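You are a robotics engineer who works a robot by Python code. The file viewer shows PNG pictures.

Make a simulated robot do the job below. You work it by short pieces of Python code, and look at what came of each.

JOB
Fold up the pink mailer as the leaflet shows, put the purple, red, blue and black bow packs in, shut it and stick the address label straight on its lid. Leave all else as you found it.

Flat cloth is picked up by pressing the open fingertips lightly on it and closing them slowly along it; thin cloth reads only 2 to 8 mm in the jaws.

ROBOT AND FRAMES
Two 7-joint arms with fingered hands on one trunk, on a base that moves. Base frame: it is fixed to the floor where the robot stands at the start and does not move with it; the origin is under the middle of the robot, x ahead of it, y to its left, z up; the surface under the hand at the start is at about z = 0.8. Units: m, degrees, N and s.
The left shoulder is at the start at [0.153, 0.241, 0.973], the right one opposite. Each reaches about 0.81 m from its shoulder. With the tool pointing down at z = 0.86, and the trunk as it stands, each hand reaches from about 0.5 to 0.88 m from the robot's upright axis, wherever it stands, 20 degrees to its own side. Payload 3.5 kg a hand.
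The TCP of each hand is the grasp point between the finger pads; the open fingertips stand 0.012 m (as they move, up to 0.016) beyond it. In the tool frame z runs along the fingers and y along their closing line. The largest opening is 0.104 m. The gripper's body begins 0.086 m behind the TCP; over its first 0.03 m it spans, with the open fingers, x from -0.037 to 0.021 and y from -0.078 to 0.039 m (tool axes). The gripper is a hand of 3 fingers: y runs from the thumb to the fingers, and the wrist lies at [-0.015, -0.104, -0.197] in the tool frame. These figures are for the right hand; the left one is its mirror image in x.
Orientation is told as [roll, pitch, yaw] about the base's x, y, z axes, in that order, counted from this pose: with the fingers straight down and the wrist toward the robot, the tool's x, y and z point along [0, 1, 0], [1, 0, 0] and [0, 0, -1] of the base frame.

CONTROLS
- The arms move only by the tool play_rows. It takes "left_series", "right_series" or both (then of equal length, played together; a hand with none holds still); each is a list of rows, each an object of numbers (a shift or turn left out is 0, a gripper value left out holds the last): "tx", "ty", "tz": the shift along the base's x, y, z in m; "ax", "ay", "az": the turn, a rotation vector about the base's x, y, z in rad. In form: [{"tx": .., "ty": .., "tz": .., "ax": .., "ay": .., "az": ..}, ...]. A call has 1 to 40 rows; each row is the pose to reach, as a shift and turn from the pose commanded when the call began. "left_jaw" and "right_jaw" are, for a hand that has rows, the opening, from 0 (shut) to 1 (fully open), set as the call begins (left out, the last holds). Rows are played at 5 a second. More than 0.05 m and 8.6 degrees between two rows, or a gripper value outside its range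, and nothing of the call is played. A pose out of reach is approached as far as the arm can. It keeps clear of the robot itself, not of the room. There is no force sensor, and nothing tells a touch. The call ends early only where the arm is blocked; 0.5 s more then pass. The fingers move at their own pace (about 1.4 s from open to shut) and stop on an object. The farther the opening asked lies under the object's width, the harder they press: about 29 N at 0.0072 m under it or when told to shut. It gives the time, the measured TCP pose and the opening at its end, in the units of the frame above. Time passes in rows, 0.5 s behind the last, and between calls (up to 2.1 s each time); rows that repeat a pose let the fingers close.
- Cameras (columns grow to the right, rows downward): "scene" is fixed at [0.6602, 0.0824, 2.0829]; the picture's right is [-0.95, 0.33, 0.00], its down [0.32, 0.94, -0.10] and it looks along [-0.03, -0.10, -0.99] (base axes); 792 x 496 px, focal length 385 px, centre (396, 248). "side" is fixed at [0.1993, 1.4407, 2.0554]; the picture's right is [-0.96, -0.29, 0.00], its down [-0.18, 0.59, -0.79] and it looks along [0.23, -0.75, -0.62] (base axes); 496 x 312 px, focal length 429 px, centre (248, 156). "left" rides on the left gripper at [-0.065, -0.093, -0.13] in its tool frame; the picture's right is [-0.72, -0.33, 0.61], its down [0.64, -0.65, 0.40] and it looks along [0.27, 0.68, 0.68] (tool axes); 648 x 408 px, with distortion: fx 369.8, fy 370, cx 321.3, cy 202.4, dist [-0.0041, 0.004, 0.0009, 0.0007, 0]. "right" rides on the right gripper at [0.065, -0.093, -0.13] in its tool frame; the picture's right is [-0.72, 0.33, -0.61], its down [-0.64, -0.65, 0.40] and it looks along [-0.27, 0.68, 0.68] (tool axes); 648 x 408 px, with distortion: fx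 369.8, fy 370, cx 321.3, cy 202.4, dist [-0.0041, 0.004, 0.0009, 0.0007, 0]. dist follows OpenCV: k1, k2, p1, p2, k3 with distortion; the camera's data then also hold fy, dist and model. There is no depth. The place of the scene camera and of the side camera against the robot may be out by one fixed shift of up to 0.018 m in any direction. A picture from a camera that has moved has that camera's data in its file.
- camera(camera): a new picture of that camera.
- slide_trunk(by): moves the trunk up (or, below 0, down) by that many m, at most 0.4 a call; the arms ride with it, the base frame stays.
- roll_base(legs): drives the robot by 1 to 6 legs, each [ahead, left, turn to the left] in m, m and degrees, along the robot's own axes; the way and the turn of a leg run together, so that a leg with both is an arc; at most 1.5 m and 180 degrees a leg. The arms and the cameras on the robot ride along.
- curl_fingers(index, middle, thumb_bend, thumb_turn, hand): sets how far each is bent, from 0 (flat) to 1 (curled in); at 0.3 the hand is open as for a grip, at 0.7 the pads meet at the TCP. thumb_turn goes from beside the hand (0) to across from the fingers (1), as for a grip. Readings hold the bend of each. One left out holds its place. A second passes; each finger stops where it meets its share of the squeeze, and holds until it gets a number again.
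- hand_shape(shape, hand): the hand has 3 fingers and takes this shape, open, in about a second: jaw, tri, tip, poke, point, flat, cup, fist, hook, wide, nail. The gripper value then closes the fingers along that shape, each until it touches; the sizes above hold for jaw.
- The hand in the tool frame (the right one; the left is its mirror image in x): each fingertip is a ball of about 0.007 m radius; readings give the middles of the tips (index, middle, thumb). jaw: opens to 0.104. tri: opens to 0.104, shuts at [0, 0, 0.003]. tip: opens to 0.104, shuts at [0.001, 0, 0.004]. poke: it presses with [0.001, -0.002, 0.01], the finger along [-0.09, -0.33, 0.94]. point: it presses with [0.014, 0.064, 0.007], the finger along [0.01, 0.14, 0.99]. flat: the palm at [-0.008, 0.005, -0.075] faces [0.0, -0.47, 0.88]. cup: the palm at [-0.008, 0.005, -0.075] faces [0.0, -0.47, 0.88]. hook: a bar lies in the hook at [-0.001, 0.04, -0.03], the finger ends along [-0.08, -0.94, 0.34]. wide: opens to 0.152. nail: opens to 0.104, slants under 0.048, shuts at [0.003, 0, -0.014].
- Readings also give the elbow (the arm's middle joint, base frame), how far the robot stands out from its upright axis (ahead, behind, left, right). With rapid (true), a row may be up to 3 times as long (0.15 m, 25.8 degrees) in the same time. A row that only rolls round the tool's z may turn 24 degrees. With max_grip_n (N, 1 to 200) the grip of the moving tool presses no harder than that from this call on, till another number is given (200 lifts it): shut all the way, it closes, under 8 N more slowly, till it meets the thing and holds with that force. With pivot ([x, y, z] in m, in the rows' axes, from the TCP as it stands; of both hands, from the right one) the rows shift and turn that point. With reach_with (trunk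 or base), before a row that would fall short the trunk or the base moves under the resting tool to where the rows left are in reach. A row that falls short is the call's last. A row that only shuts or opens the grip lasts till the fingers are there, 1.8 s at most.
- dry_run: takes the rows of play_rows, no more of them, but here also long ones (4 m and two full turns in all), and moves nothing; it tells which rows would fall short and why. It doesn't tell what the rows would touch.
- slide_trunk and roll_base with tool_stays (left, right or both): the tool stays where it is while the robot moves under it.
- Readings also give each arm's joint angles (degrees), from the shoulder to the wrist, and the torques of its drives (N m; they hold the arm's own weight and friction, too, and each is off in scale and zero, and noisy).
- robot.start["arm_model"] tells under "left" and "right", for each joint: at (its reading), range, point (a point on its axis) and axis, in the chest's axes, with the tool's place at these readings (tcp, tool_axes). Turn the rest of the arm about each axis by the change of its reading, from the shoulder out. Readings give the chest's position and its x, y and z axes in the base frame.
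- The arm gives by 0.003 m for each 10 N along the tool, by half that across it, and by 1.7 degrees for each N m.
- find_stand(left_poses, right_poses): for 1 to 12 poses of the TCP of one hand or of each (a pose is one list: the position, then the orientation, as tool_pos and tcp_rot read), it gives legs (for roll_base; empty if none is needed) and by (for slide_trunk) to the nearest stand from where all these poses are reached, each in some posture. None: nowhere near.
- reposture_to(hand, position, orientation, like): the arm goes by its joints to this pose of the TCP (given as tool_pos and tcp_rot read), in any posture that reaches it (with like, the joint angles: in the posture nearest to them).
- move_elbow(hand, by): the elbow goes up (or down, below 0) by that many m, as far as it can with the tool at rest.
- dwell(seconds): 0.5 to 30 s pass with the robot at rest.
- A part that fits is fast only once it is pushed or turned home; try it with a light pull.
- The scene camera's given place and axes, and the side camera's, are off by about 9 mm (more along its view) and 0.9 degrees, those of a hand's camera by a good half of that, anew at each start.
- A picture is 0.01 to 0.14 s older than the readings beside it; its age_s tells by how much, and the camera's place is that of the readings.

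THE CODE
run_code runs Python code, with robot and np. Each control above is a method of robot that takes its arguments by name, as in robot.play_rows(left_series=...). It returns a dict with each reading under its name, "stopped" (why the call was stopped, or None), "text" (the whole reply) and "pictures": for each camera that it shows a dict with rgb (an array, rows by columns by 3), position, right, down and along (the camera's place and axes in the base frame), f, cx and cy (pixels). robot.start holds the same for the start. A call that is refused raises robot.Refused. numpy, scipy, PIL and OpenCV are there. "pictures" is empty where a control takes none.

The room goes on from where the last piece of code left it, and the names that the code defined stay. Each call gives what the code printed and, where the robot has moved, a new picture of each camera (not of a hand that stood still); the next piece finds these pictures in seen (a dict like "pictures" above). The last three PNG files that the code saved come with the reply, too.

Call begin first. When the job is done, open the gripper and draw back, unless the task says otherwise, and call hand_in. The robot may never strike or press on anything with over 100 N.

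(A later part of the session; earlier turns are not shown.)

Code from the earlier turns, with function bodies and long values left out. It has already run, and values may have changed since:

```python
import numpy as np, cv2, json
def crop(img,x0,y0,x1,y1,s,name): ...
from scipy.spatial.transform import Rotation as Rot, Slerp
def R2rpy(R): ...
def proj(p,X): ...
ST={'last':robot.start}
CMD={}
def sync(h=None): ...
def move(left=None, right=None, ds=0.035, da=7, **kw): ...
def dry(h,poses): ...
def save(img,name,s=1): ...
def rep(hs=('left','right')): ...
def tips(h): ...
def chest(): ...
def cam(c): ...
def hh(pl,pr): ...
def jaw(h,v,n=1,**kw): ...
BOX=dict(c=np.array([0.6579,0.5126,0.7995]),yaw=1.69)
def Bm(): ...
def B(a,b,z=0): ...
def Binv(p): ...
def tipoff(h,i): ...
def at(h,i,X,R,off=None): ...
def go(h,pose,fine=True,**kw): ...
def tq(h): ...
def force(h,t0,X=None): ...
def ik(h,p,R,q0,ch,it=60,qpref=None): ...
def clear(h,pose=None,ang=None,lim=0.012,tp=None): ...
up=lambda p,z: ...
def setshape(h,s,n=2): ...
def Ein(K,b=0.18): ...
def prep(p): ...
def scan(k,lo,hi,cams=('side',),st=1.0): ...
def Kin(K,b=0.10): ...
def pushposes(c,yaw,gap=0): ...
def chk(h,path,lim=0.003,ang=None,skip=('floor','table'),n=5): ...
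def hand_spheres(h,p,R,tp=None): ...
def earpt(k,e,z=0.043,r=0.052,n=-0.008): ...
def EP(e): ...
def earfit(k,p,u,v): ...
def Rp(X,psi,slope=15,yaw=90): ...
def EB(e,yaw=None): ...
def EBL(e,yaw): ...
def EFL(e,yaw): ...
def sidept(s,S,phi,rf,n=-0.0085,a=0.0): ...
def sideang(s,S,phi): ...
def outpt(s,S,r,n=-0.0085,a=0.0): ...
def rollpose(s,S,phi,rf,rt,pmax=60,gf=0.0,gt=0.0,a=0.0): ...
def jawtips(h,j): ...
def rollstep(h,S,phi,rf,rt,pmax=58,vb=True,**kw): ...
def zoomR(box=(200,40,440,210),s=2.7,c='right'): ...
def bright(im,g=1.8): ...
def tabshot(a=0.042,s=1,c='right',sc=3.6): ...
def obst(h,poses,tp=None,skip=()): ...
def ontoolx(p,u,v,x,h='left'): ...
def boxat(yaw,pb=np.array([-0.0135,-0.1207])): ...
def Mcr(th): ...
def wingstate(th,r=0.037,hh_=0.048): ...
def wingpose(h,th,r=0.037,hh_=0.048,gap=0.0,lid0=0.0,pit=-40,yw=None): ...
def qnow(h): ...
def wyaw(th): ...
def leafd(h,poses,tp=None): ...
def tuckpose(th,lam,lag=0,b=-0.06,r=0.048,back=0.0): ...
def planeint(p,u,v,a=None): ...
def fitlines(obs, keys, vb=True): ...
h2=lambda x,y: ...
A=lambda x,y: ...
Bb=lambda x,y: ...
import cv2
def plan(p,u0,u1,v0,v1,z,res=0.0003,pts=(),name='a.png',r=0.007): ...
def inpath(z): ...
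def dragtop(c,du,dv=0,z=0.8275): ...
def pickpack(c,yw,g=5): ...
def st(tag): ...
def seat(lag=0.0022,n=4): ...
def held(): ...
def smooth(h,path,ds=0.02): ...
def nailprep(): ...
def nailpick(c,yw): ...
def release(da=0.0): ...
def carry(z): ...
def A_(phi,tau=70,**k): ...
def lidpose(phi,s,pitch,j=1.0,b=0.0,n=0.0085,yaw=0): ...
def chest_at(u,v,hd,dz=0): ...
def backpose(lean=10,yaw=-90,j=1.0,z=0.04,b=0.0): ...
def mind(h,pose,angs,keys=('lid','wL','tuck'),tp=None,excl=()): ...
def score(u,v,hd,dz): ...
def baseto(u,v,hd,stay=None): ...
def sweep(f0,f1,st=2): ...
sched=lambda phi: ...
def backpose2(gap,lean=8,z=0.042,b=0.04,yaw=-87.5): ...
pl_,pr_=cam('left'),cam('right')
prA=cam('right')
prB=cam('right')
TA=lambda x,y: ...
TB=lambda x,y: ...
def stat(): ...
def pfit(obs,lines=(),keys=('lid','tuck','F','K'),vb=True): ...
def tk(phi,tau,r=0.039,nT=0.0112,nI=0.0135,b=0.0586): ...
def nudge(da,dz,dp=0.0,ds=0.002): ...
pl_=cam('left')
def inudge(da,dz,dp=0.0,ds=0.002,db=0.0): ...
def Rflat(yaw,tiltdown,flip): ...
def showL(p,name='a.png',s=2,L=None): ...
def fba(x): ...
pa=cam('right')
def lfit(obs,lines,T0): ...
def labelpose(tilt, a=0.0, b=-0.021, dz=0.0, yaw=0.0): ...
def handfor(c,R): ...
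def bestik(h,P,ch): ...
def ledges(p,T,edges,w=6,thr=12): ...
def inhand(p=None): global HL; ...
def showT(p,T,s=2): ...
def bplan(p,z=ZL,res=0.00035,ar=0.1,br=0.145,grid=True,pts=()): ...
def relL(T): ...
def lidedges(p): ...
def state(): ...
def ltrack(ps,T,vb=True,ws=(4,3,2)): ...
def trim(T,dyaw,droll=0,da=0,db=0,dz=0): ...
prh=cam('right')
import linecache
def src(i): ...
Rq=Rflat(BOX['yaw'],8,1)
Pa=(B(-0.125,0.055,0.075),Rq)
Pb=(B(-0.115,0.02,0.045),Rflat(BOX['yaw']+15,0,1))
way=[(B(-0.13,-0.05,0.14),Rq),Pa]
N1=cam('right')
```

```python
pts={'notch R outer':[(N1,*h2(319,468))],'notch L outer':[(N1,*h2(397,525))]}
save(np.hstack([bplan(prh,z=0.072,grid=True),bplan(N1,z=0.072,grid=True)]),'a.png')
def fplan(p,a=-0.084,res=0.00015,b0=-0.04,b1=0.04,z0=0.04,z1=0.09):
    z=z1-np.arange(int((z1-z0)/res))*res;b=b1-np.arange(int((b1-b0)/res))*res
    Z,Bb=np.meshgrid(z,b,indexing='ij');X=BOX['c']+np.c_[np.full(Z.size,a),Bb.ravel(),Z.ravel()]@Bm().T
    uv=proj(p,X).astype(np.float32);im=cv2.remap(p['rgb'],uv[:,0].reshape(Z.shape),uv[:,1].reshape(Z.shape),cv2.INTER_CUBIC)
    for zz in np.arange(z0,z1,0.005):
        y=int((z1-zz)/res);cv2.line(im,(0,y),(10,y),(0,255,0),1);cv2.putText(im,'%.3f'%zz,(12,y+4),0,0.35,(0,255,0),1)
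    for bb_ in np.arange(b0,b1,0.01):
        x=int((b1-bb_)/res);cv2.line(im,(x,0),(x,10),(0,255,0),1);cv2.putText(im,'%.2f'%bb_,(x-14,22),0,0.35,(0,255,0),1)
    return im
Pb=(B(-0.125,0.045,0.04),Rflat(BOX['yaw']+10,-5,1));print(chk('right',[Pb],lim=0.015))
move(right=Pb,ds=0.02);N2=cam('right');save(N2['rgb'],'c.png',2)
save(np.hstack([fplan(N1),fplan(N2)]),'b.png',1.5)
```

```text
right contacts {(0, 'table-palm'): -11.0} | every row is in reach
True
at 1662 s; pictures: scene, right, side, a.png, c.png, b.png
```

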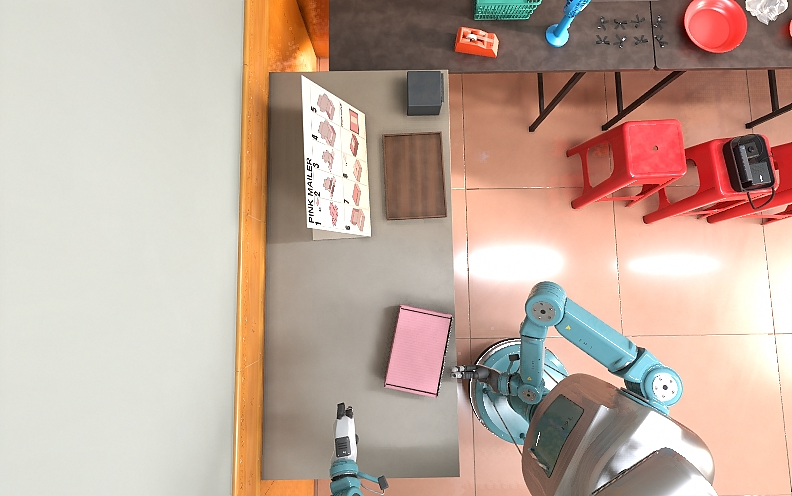

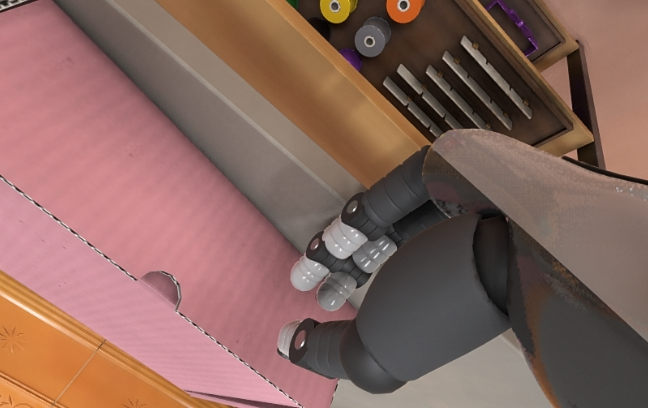

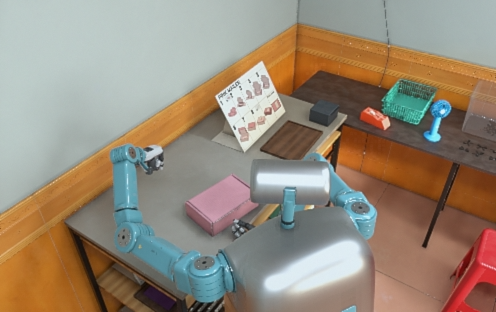

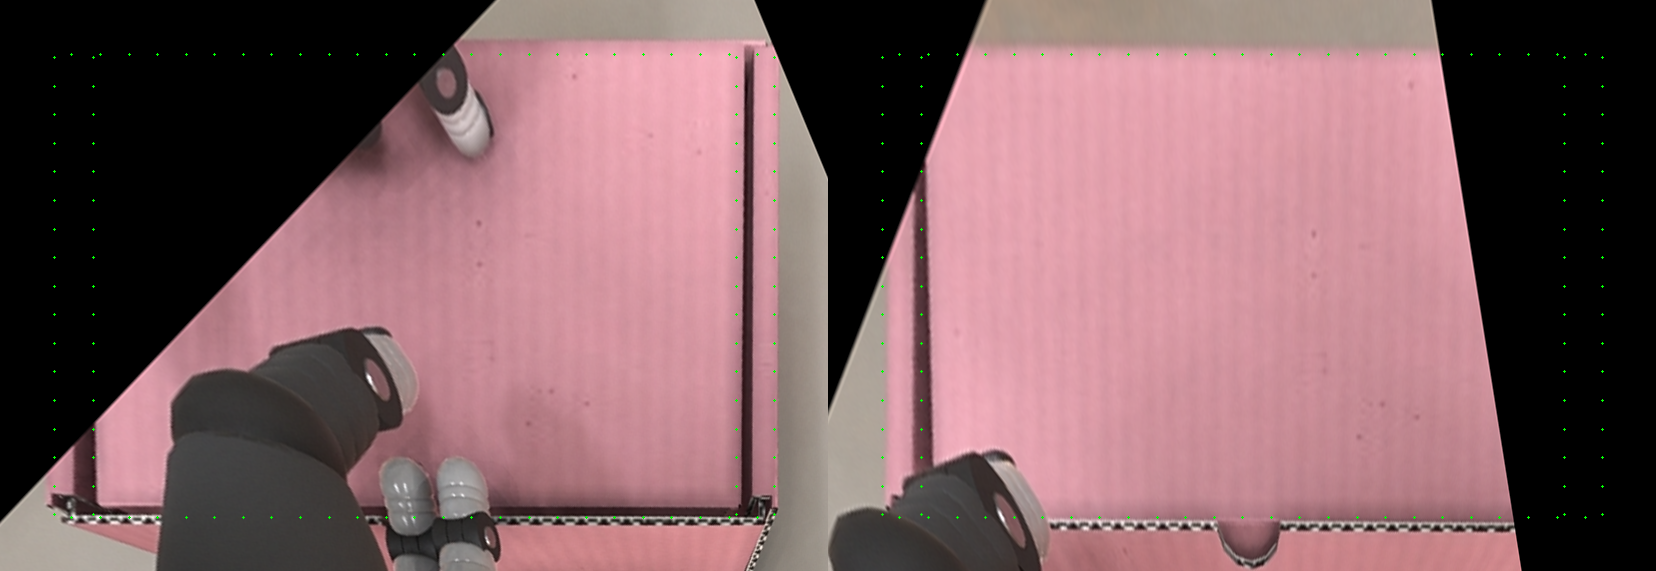

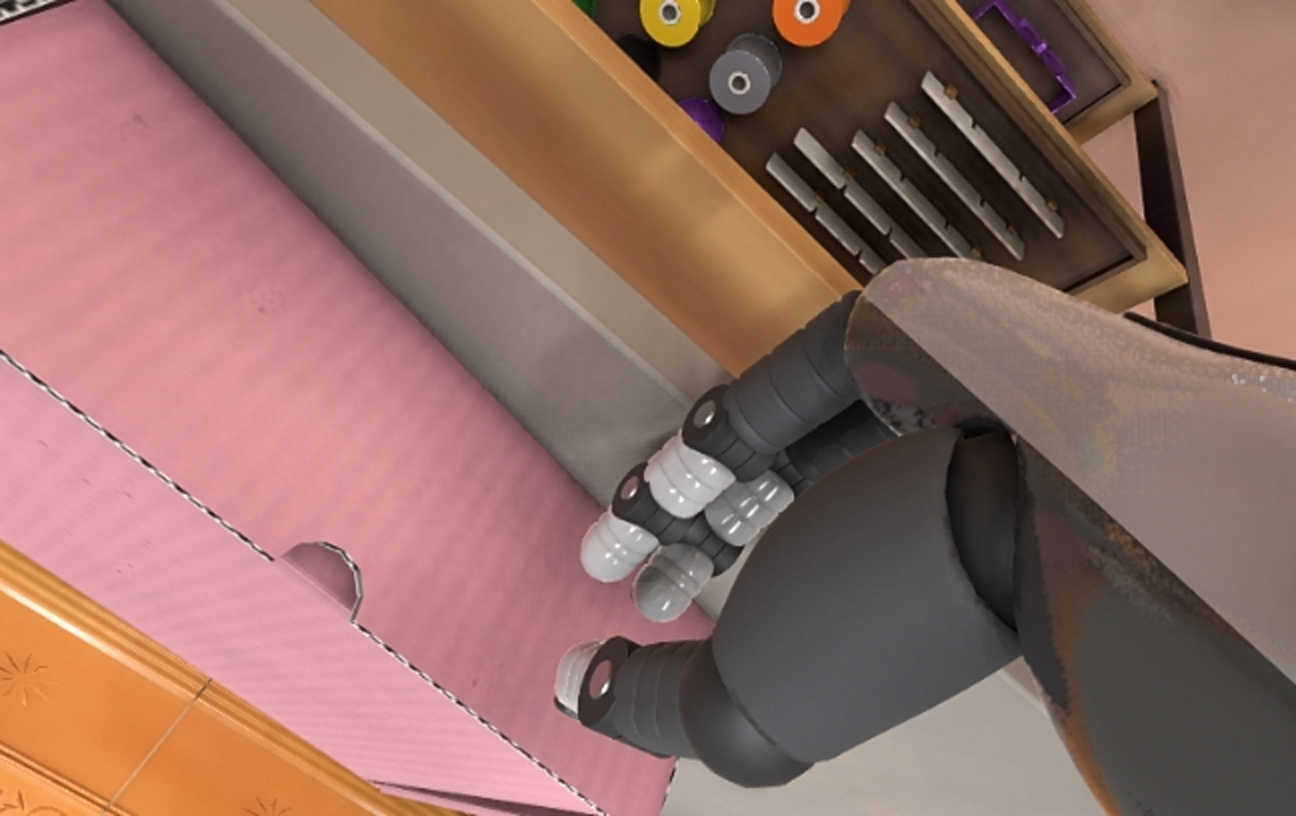

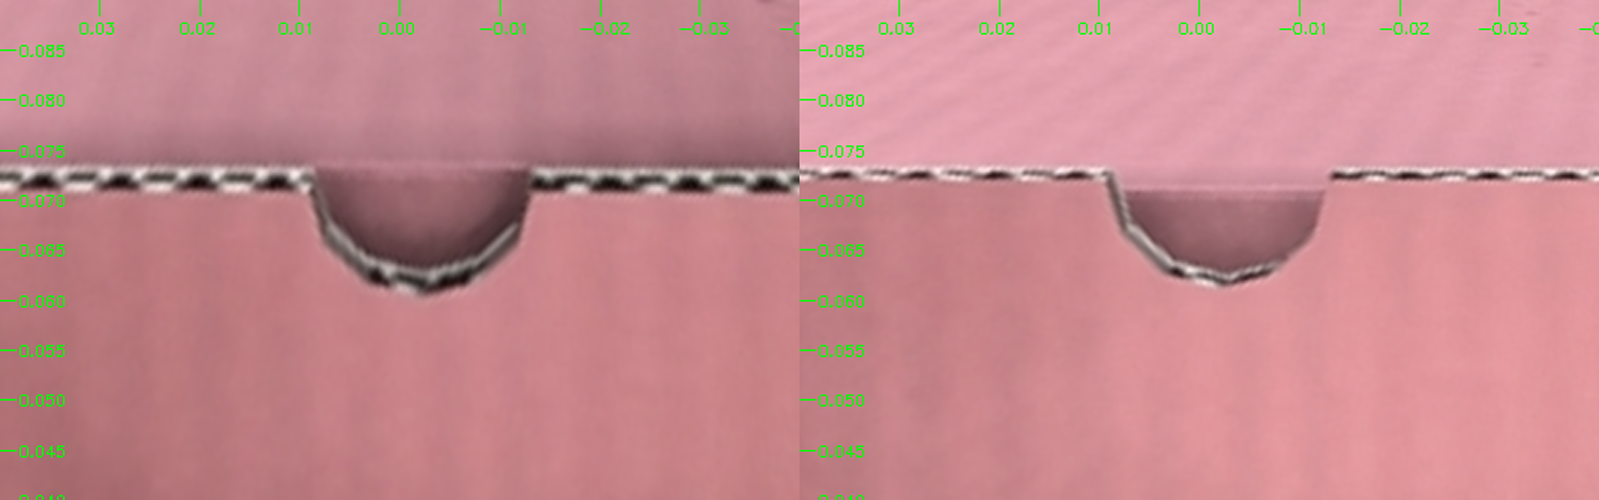

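```python
BOX['c']=BOX['c']+Bm()@[0.001,-0.002,0];BOX['yaw']=-11.8
move(right=[(B(-0.13,-0.02,0.10),Rflat(BOX['yaw'],20,1)),(B(-0.13,-0.03,0.11),Rflat(BOX['yaw']+5,32,1))])
jaw('right',0.3,n=2,max_grip_n=200)
setshape('right','poke');setshape('left','jaw');jaw('left',1.0,n=3,max_grip_n=200)
tpL=np.array(ST['last']['left_fingertips']);print(tpL)
def holdpose(h,aT=-0.004,aI=0.073,bT=0.121,lean=0):
    D=np.linalg.norm(tpL[0]-tpL[2]);bI=bT-np.sqrt(D**2-(aI-aT)**2)
    XT,XI=B(aT,bT,h),B(aI,bI,h);d=(XI-XT)/D
    dt=(tpL[0]-tpL[2])/D;zt=np.array([0,0,1.])-dt*dt[2];zt/=np.linalg.norm(zt)
    R=np.array([d,[0,0,-1.],np.cross(d,[0,0,-1.])]).T@np.array([dt,zt,np.cross(dt,zt)])
    R=Rot.from_rotvec(d*np.radians(lean)).as_matrix()@R
    return XT-R@tpL[2],R
Rk=Rflat(BOX['yaw']+5,34,1);Pk=at('right',0,B(-0.087,0,0.069),Rk)
print('finger dir',Bm().T@Rk@[-0.09,-0.33,0.94],clear('right',Pk,None,0.02))
for lean in (0,-15,15):
    Ph=holdpose(0.084,lean=lean);q,e=ik('left',*Ph,qnow('left'),chest())
    print(lean,R2rpy(Bm().T@Ph[1]).round(0),[Binv(Ph[0]+Ph[1]@t).round(3).tolist() for t in tpL],q.round(0),round(e,1),'hh %.3f'%hh(Ph,Pk),clear('left',Ph,A_(12,88),0.01))
print(dry('left',[up(holdpose(0.084),0.05),holdpose(0.084)]).split('\n')[0]);print(dry('right',[Pk,up(Pk,0.06)]).split('\n')[0])
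```

```text
right poke [0.71, 0.93, 1.0, 1.0] [[0.0021, -0.0005, 0.0032], [-0.0093, -0.0041, -0.0478], [0.0061, -0.0032, -0.0412]]
left jaw [0.3, 0.3, 0.33, 0.96] [[-0.0052, 0.059, 0.0035], [0.0112, 0.0592, 0.0036], [-0.0004, -0.0585, 0.0026]]
[[-0.0052  0.059   0.0035]
 [ 0.0112  0.0592  0.0036]
 [-0.0004 -0.0585  0.0026]]
finger dir [ 0.9523  0.1737 -0.2521] ['F-idx13 -4', 'lid-idx13 3', 'tuck-idx13 3']
0 [ -0.  -0. -47.] [[0.073, 0.032, 0.084], [0.085, 0.043, 0.084], [-0.004, 0.121, 0.084]] [ 76.  29. -57.  97.  51. -77.  28.] 0.0 hh 0.074 ['K-idx13 5', 'lid-thb25 2', 'SL-thb25 4', 'TL-thb25 3', 'IL-thb25 4', 'wL-thb25 0']
-15 [-15.   0. -47.] [[0.073, 0.032, 0.084], [0.085, 0.043, 0.08], [-0.004, 0.121, 0.084]] [ 72.  30. -51.  91.  63. -72.  23.] 0.0 hh 0.112 ['K-mid19 2', 'lid-mid19 2', 'SL-thb25 4', 'TL-thb25 3', 'IL-thb25 4', 'wL-thb25 0']
15 [ 15.  -1. -47.] [[0.073, 0.032, 0.084], [0.085, 0.043, 0.088], [-0.004, 0.121, 0.084]] [ 79.  26. -65. 101.  38. -84.  30.] 0.0 hh 0.041 ['K-idx13 5', 'lid-thb24 1', 'SL-thb25 4', 'TL-thb25 3', 'IL-thb25 4', 'wL-thb25 0']
every row is in reach
every row is in reach
at 1673 s; pictures: scene, right, left, side
```

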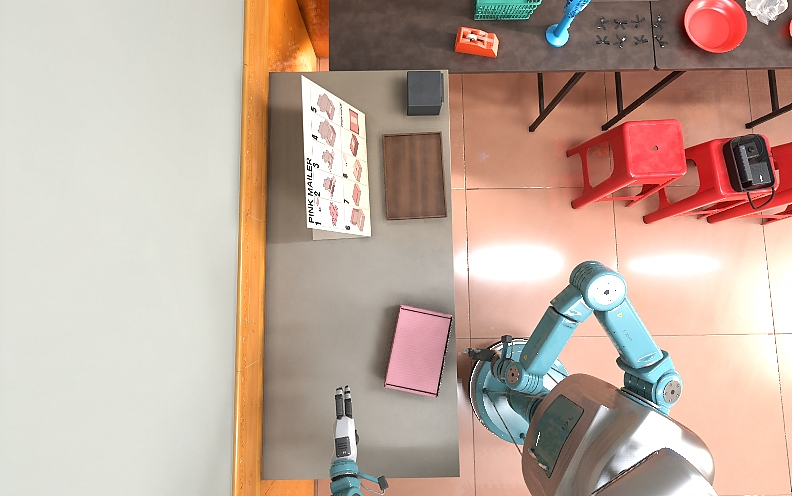

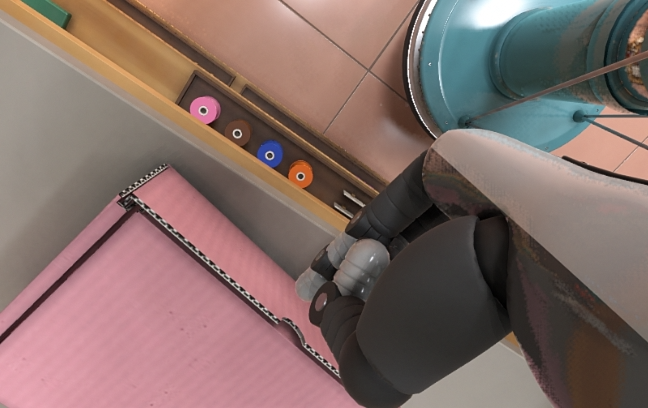

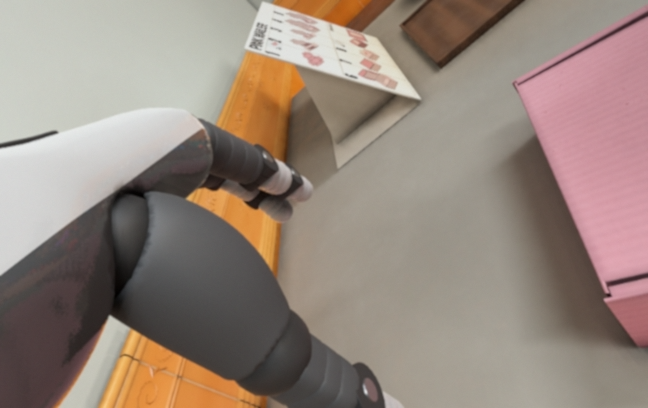

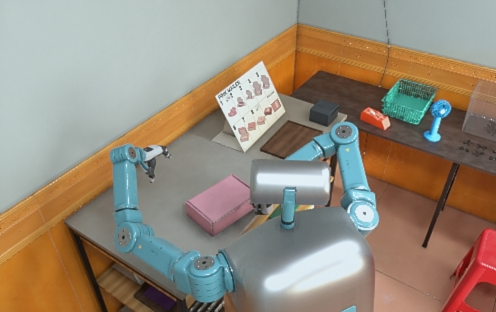

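```python
Ph=holdpose(0.088,bT=0.1235,lean=-3)
Rk=Rflat(BOX['yaw'],34,1);Pk=at('right',0,B(-0.097,0,0.0705),Rk)
print(chk('left',[up(Ph,0.06),Ph],lim=0.004),chk('right',[Pk],lim=0.004),hh(Ph,Pk))
go('left',[up(Ph,0.06),Ph],ds=0.025);go('right',Pk,ds=0.015)
print([Binv(t).round(4) for t in tips('left')],Binv(tips('right')[0]))
pl=cam('left');pr=cam('right');save(pl['rgb'],'a.png',2);crop(pr['rgb'],220,200,420,360,6,'b.png')
```

```text
left contacts {} | every row is in reach
right contacts {} | every row is in reach
True True 0.08546971321071287
[array([0.074 , 0.037 , 0.0876]), array([0.086 , 0.0481, 0.0866]), array([-0.0035,  0.1254,  0.0878])] [-0.0968  0.001   0.0712]
at 1680 s; pictures: scene, right, left, side, a.png, b.png
```

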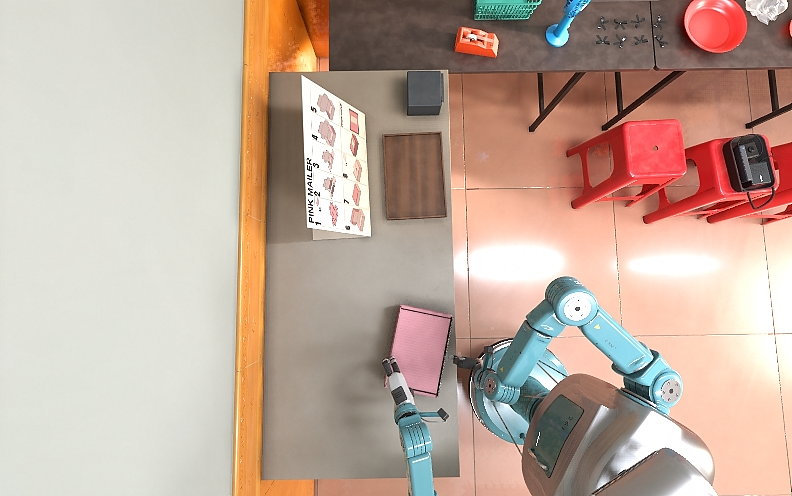

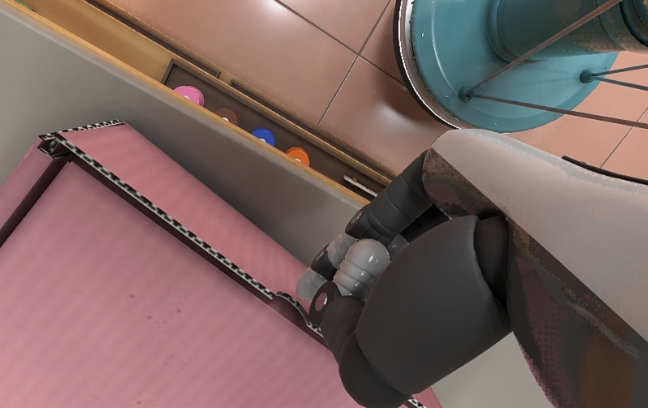

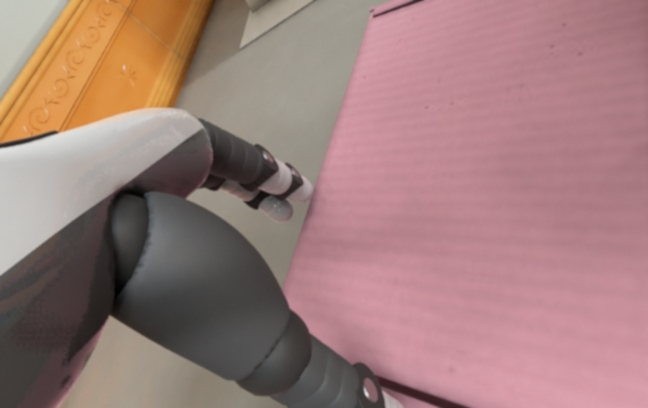

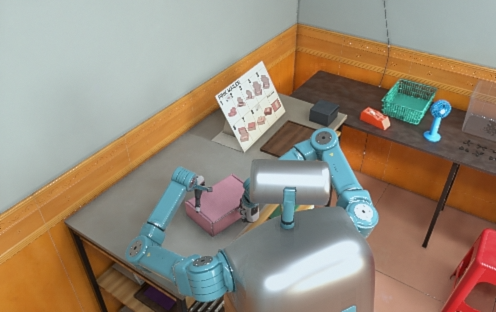

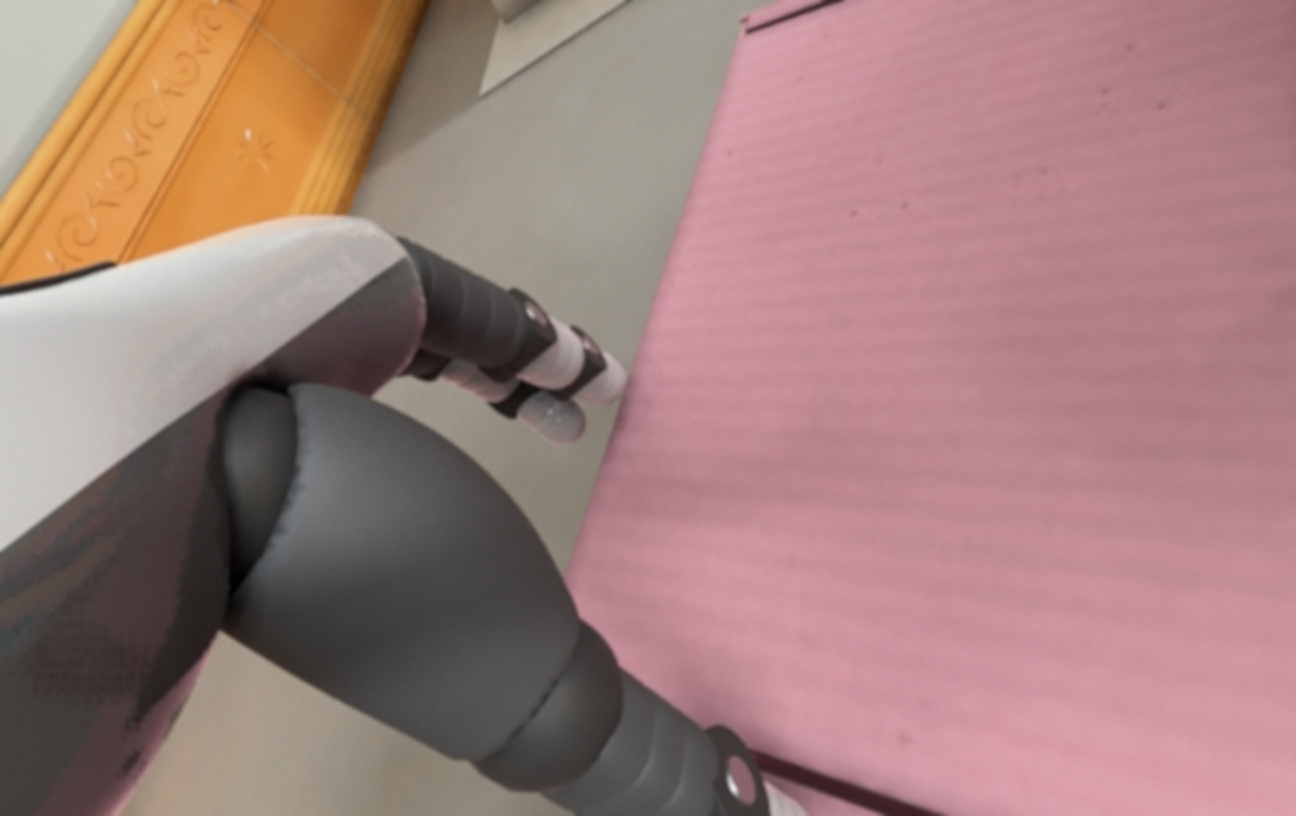

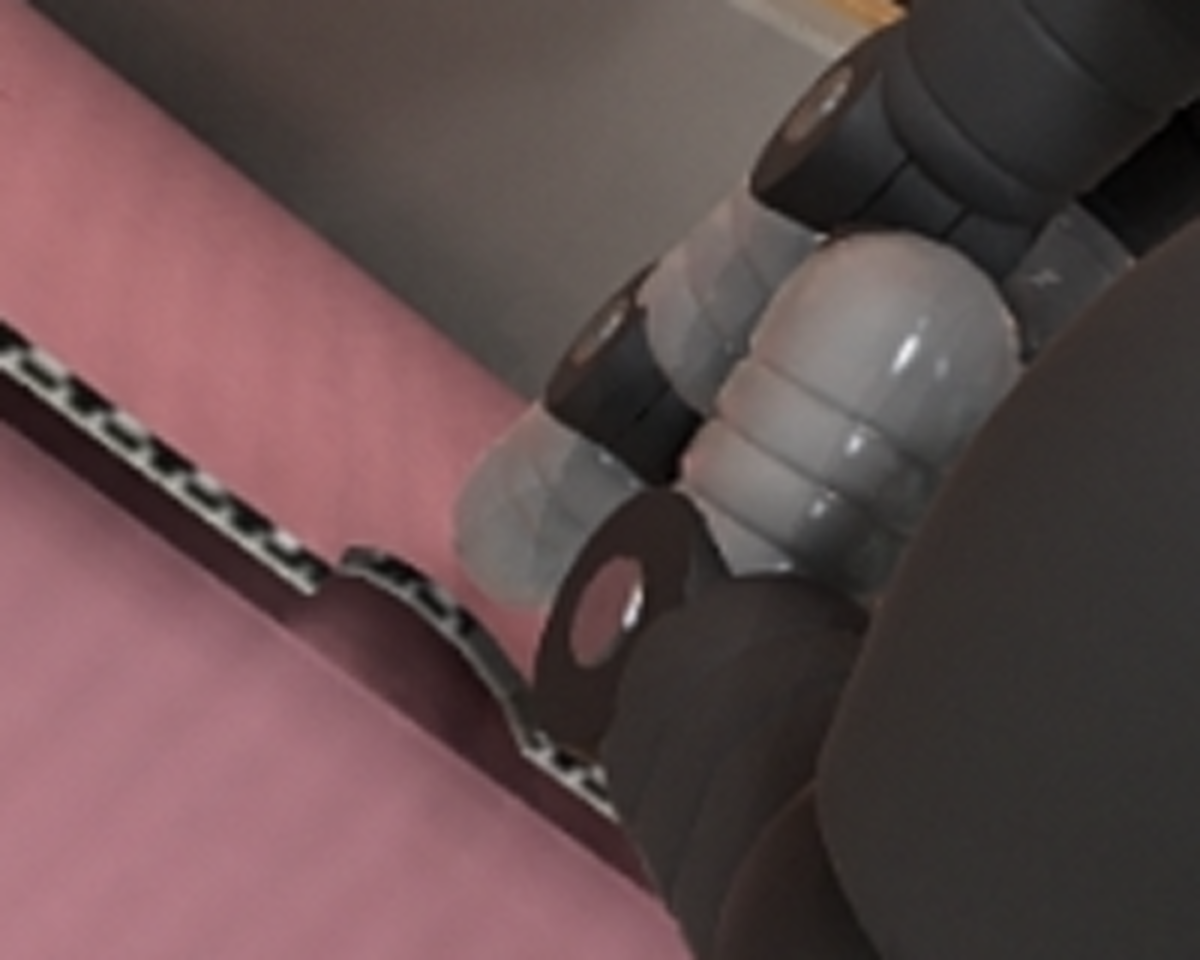

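```python
sync();move(left=(CMD['left'][0]+Bm()@[-0.003,-0.002,-0.001],None));qL0=tq('left')
for k in range(10):
    move(left=up(CMD['left'],-0.0015));F=force('left',qL0,tips('left')[[0,2]].mean(0));print([Binv(t).round(4).tolist() for t in tips('left')],F.round(1))
    if F[2]>9: break
move(right=at('right',0,B(-0.094,0,0.0695),Rk));qR0=tq('right');ims=[]
def crp(p): return cv2.resize(p['rgb'][230:350,240:360],None,fx=4,fy=4,interpolation=cv2.INTER_CUBIC)
for k in range(9):
    move(right=(CMD['right'][0]+Bm()@[0.0015,0,0],None));F=Bm().T@force('right',qR0,tips('right')[0]);print(k,Binv(tips('right')[0]).round(4),Binv(CMD['right'][0]+CMD['right'][1]@tipoff('right',0)).round(4),F.round(1));ims.append(crp(cam('right')))
    if F[0]<-3.5: break
while len(ims)<9: ims.append(ims[0]*0)
save(np.vstack([np.hstack(ims[i:i+3]) for i in (0,3,6)]),'a.png')
```

```text
[[0.0702, 0.0351, 0.0857], [0.0822, 0.0462, 0.0847], [-0.0074, 0.1235, 0.0857]] [-0.3  0.7  0.9]
[[0.0697, 0.0348, 0.0857], [0.0817, 0.046, 0.0847], [-0.0078, 0.1233, 0.0857]] [-0.4  0.7  0.9]
[[0.0721, 0.0361, 0.0837], [0.0841, 0.0472, 0.0827], [-0.0054, 0.1245, 0.0839]] [0.3 0.6 0.4]
[[0.0705, 0.0357, 0.0815], [0.0825, 0.0469, 0.0805], [-0.007, 0.1242, 0.0815]] [-0.7  1.2  1.4]
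[[0.0703, 0.0332, 0.0814], [0.0822, 0.0443, 0.0804], [-0.0076, 0.1237, 0.0817]] [0.6 0.5 1.1]
[[0.0706, 0.0339, 0.0791], [0.0826, 0.0451, 0.0781], [-0.0077, 0.1237, 0.081]] [ 0.3 -0.7  2.3]
[[0.0681, 0.0353, 0.0803], [0.0827, 0.0454, 0.0787], [-0.0079, 0.1235, 0.0817]] [0.2 0.8 5.3]
[[0.0667, 0.0361, 0.0796], [0.0821, 0.0457, 0.079], [-0.0066, 0.1209, 0.0813]] [-0.4  2.1  7.3]
[[0.0663, 0.0372, 0.0804], [0.0824, 0.0451, 0.0793], [-0.0059, 0.1218, 0.0818]] [ 0.5  1.4 10.3]
0 [-0.0925  0.0004  0.0695] [-0.0925  0.      0.0695] [ 0.4 -0.1 -0.5]
1 [-0.0919 -0.0013  0.069 ] [-0.091   0.      0.0695] [ 0.3 -0.2 -0.3]
2 [-0.09   -0.0003  0.0702] [-0.0895  0.      0.0695] [ 0.4 -0.  -0.8]
3 [-0.0903 -0.0016  0.0683] [-0.0889  0.0002  0.0692] [-1.1 -0.4 -1.1]
4 [-0.0888 -0.0003  0.0705] [-0.0874  0.0002  0.0692] [-1.4 -0.7 -2.6]
5 [-0.0883 -0.0007  0.0706] [-0.0859  0.0002  0.0692] [-1.9 -0.2 -1.5]
6 [-0.0859 -0.0014  0.0699] [-0.0835 -0.0004  0.0691] [-2.4 -1.2 -0.7]
7 [-0.0834 -0.0009  0.0694] [-0.082  -0.0004  0.0691] [-2.2 -0.6 -1.5]
8 [-0.0825 -0.0013  0.0682] [-0.0805 -0.0004  0.0691] [-2.4 -0.9 -2.4]
at 1697 s; pictures: scene, right, left, side, a.png
```

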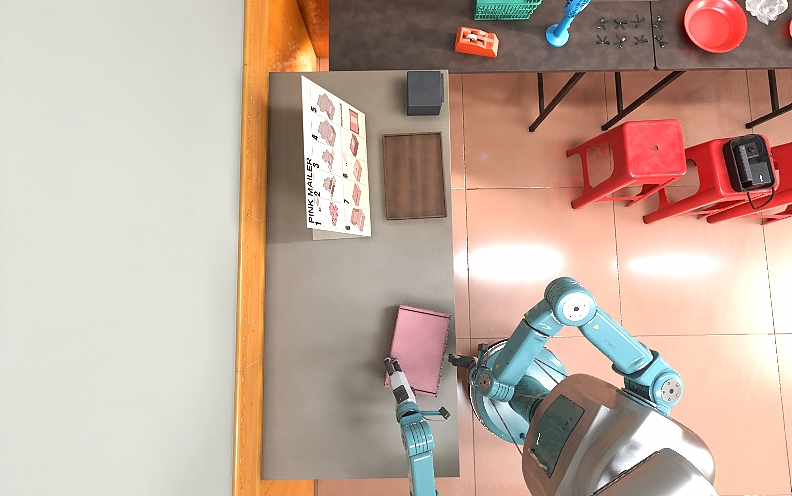

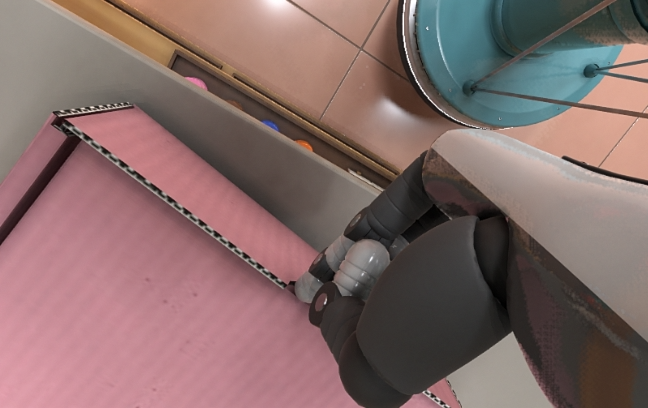

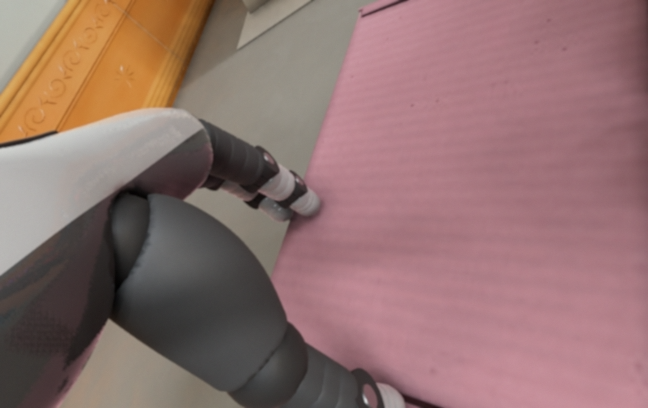

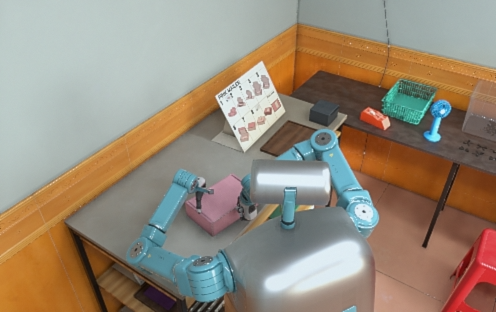

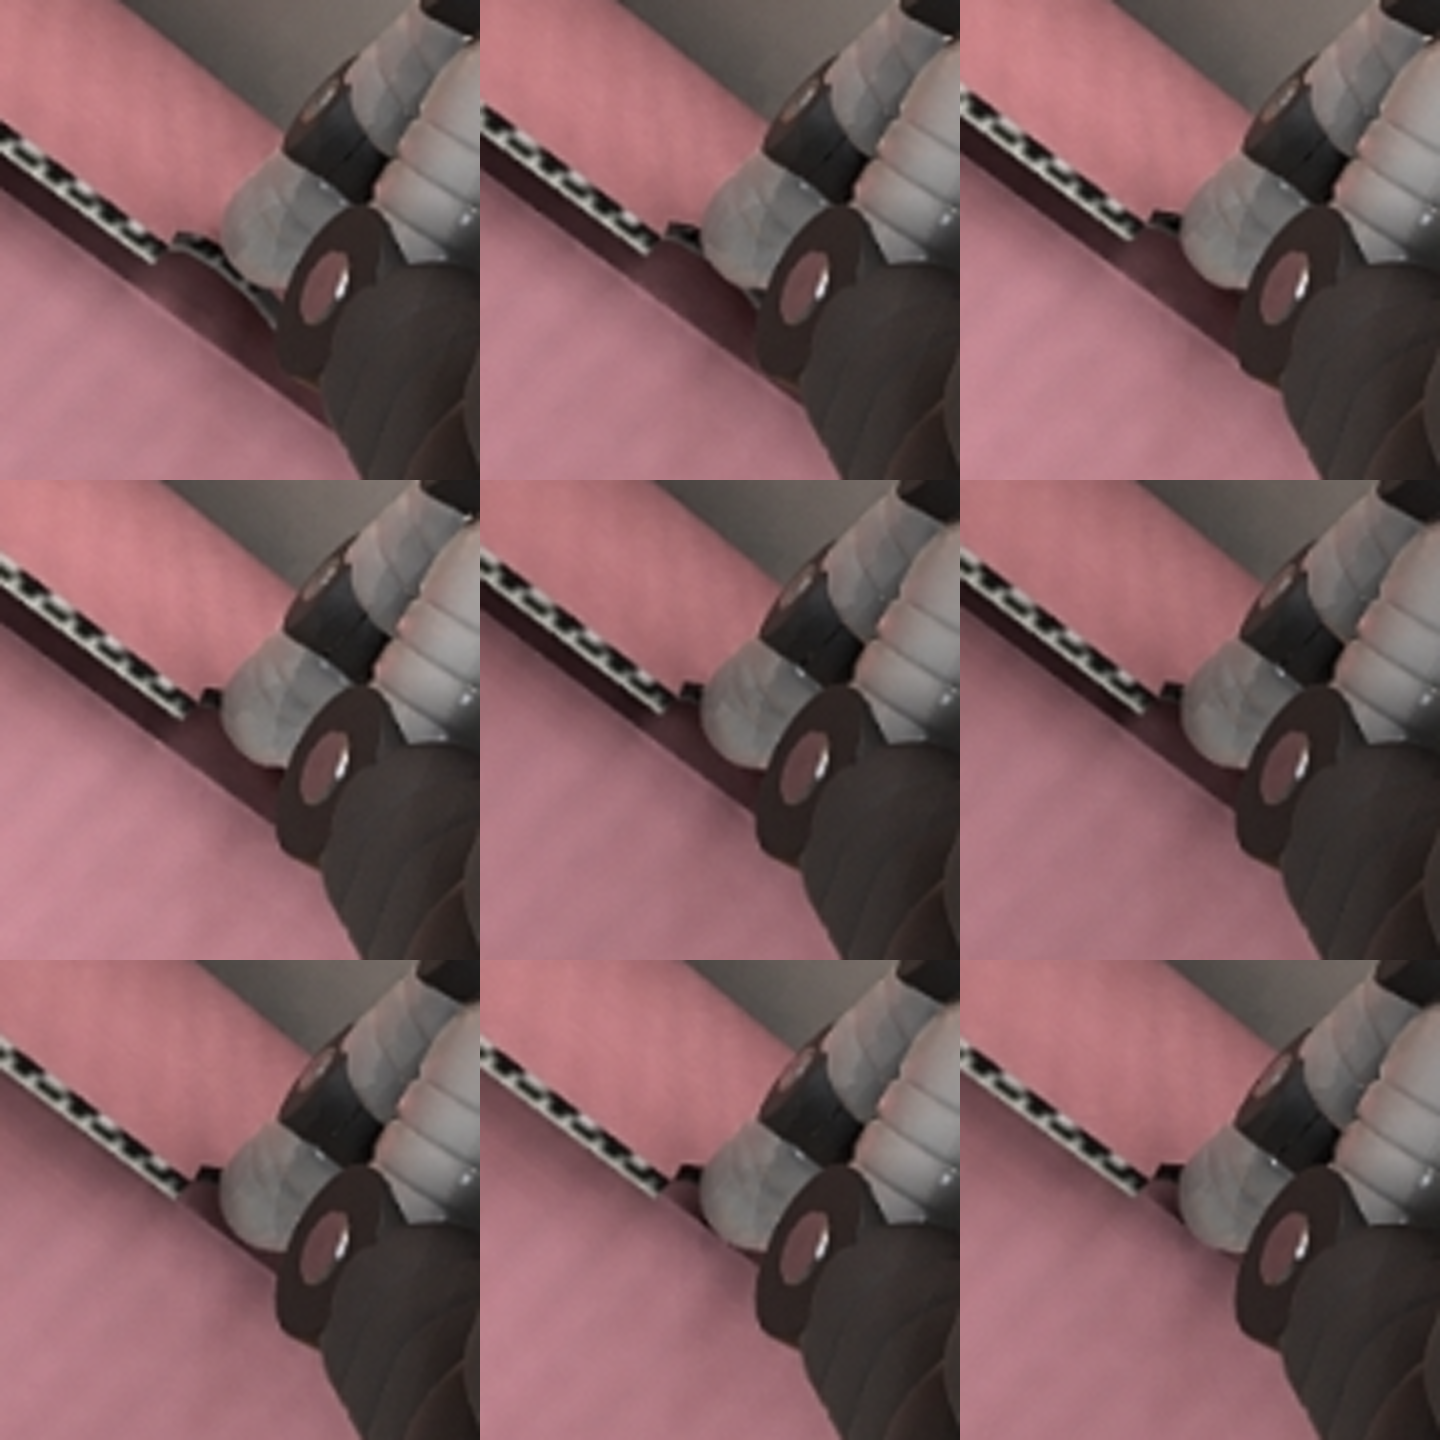

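```python
move(right=at('right',0,B(-0.095,0,0.0695),Rk),ds=0.004)
move(right=at('right',0,B(-0.093,0,0.0735),Rk));qR0=tq('right');ims=[crp(cam('right'))]
for k in range(8):
    move(right=(CMD['right'][0]+Bm()@[0.0015,0,0],None));F=Bm().T@force('right',qR0,tips('right')[0]);print(k,Binv(tips('right')[0]).round(4),Binv(CMD['right'][0]+CMD['right'][1]@tipoff('right',0)).round(4),F.round(1));ims.append(crp(cam('right')))
    if F[0]<-3.5: break
while len(ims)<9: ims.append(ims[0]*0)
save(np.vstack([np.hstack(ims[i:i+3]) for i in (0,3,6)]),'a.png')
```

```text
0 [-0.0904 -0.0036  0.075 ] [-0.0898 -0.0003  0.0751] [-0.3  0.   0.4]
1 [-0.0881 -0.002   0.0753] [-0.0883 -0.0003  0.0751] [ 0.3  0.1 -0.2]
2 [-0.0874 -0.0012  0.0743] [-0.0868 -0.0003  0.0751] [ 0.5  0.1 -0.9]
3 [-0.0858 -0.001   0.0754] [-0.0853 -0.0003  0.0751] [-0.3 -0.2  0.7]
4 [-0.0851 -0.0021  0.0743] [-0.0838 -0.0003  0.0751] [ 1.   0.1 -1.4]
5 [-0.0826 -0.0026  0.0752] [-0.0823 -0.0003  0.0751] [-0.2  0.1  0.9]
6 [-0.0804 -0.0024  0.0751] [-0.0808 -0.0003  0.0751] [-0.1  0.   0.2]
7 [-0.0796 -0.003   0.0753] [-0.0789 -0.0012  0.0752] [-1.9 -0.4  1.5]
at 1706 s; pictures: scene, right, side, a.png
```

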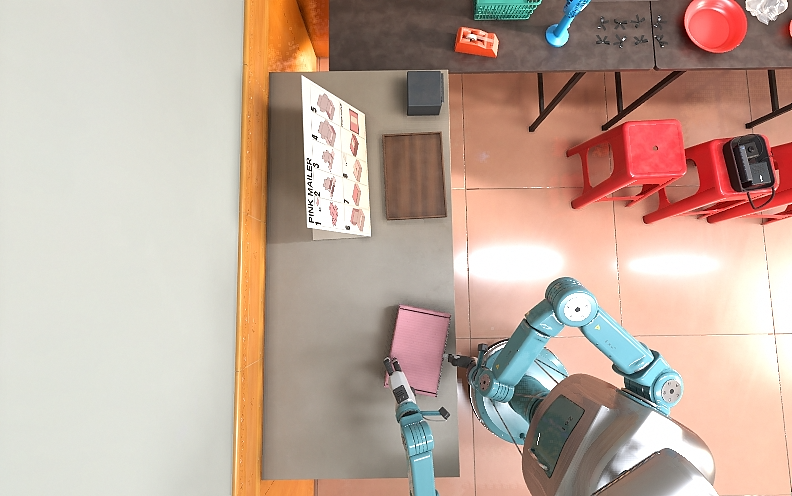

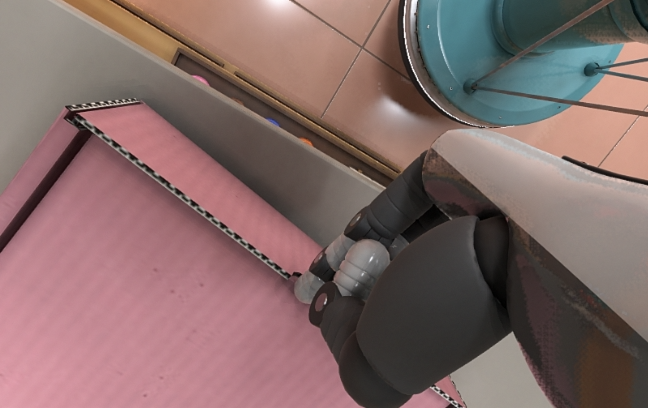

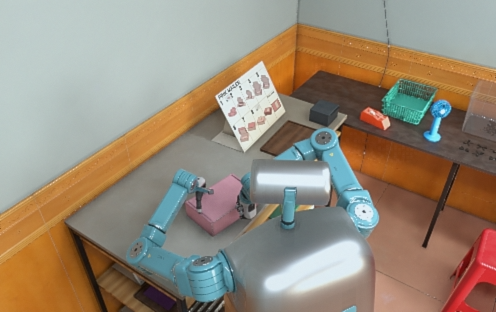

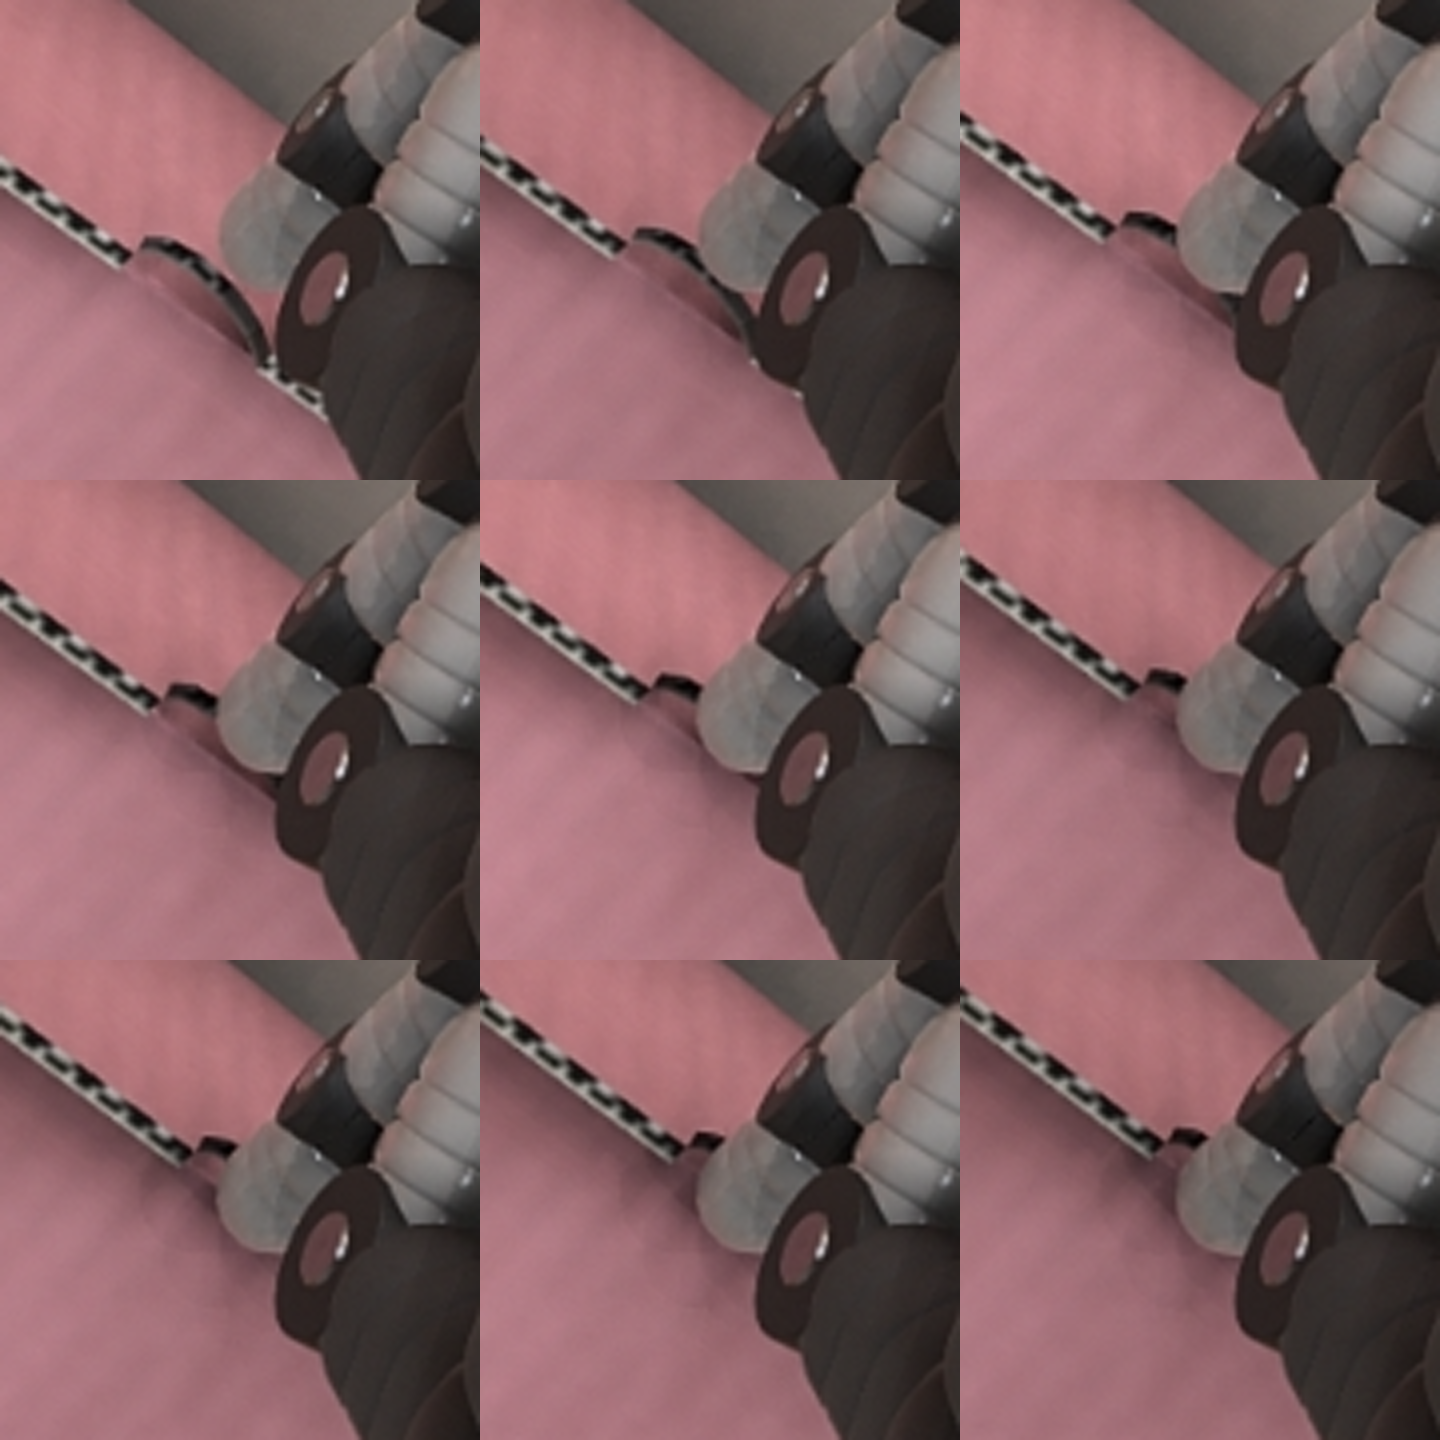

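```python
def rt(a,z,b=0.0,**k): return move(right=at('right',0,B(a,b,z),Rk),**k)
def rs(tag=''):
    F=Bm().T@force('right',qR0,tips('right')[0]);print(tag,Binv(tips('right')[0]).round(4),Binv(CMD['right'][0]+CMD['right'][1]@tipoff('right',0)).round(4),F.round(1));return F
def sheet(ims,name='a.png'):
    ims=list(ims)
    while len(ims)%3: ims.append(ims[0]*0)
    save(np.vstack([np.hstack(ims[i:i+3]) for i in range(0,len(ims),3)]),name)
rt(-0.086,0.082,ds=0.005);rt(-0.065,0.083,ds=0.008);qR0=tq('right');ims=[]
for k in range(8):
    move(right=up(CMD['right'],-0.0012))
    if rs('down')[2]>1.8: break
for k in range(9):
    move(right=(CMD['right'][0]+Bm()@[-0.0025,0,0],None));rs('out');ims.append(crp(cam('right')))
sheet(ims)
```

```text
down [-0.0676 -0.0002  0.081 ] [-0.0662  0.0006  0.0808] [-0.  -0.   0.8]
down [-0.066  -0.0004  0.0798] [-0.0662  0.0006  0.0796] [-0.4 -0.   0.9]
down [-0.0655 -0.0015  0.0793] [-0.0662  0.0006  0.0784] [-0.9  0.   1.7]
down [-0.0659 -0.      0.0767] [-0.0662  0.0006  0.0772] [-0.7 -0.2  2.1]
out [-0.0684 -0.0022  0.0766] [-0.0678  0.0007  0.0769] [ 0.7 -0.5  0.9]
out [-0.0724 -0.001   0.0771] [-0.0715  0.0003  0.0763] [0.8 0.3 2.1]
out [-0.073   0.001   0.0775] [-0.0739  0.0016  0.0767] [ 0.1 -0.1  3.5]
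out [-0.0772  0.0007  0.0777] [-0.0764  0.0016  0.0767] [-2.1 -0.5  5.1]
out [-0.0785  0.0007  0.0782] [-0.0789  0.0016  0.0767] [ 0.3 -0.3  5.3]
out [-0.0809  0.0004  0.0711] [-0.0817  0.002   0.0714] [-0.6 -0.1  1.9]
out [-0.0831  0.0002  0.0757] [-0.0835  0.0015  0.0755] [0.2 0.1 0.3]
out [-0.0861  0.0007  0.0745] [-0.086   0.0015  0.0755] [0.2 0.2 0.2]
out [-0.0881  0.0006  0.073 ] [-0.0885  0.0015  0.0755] [0.  0.1 1.3]
at 1721 s; pictures: scene, right, side, a.png
```

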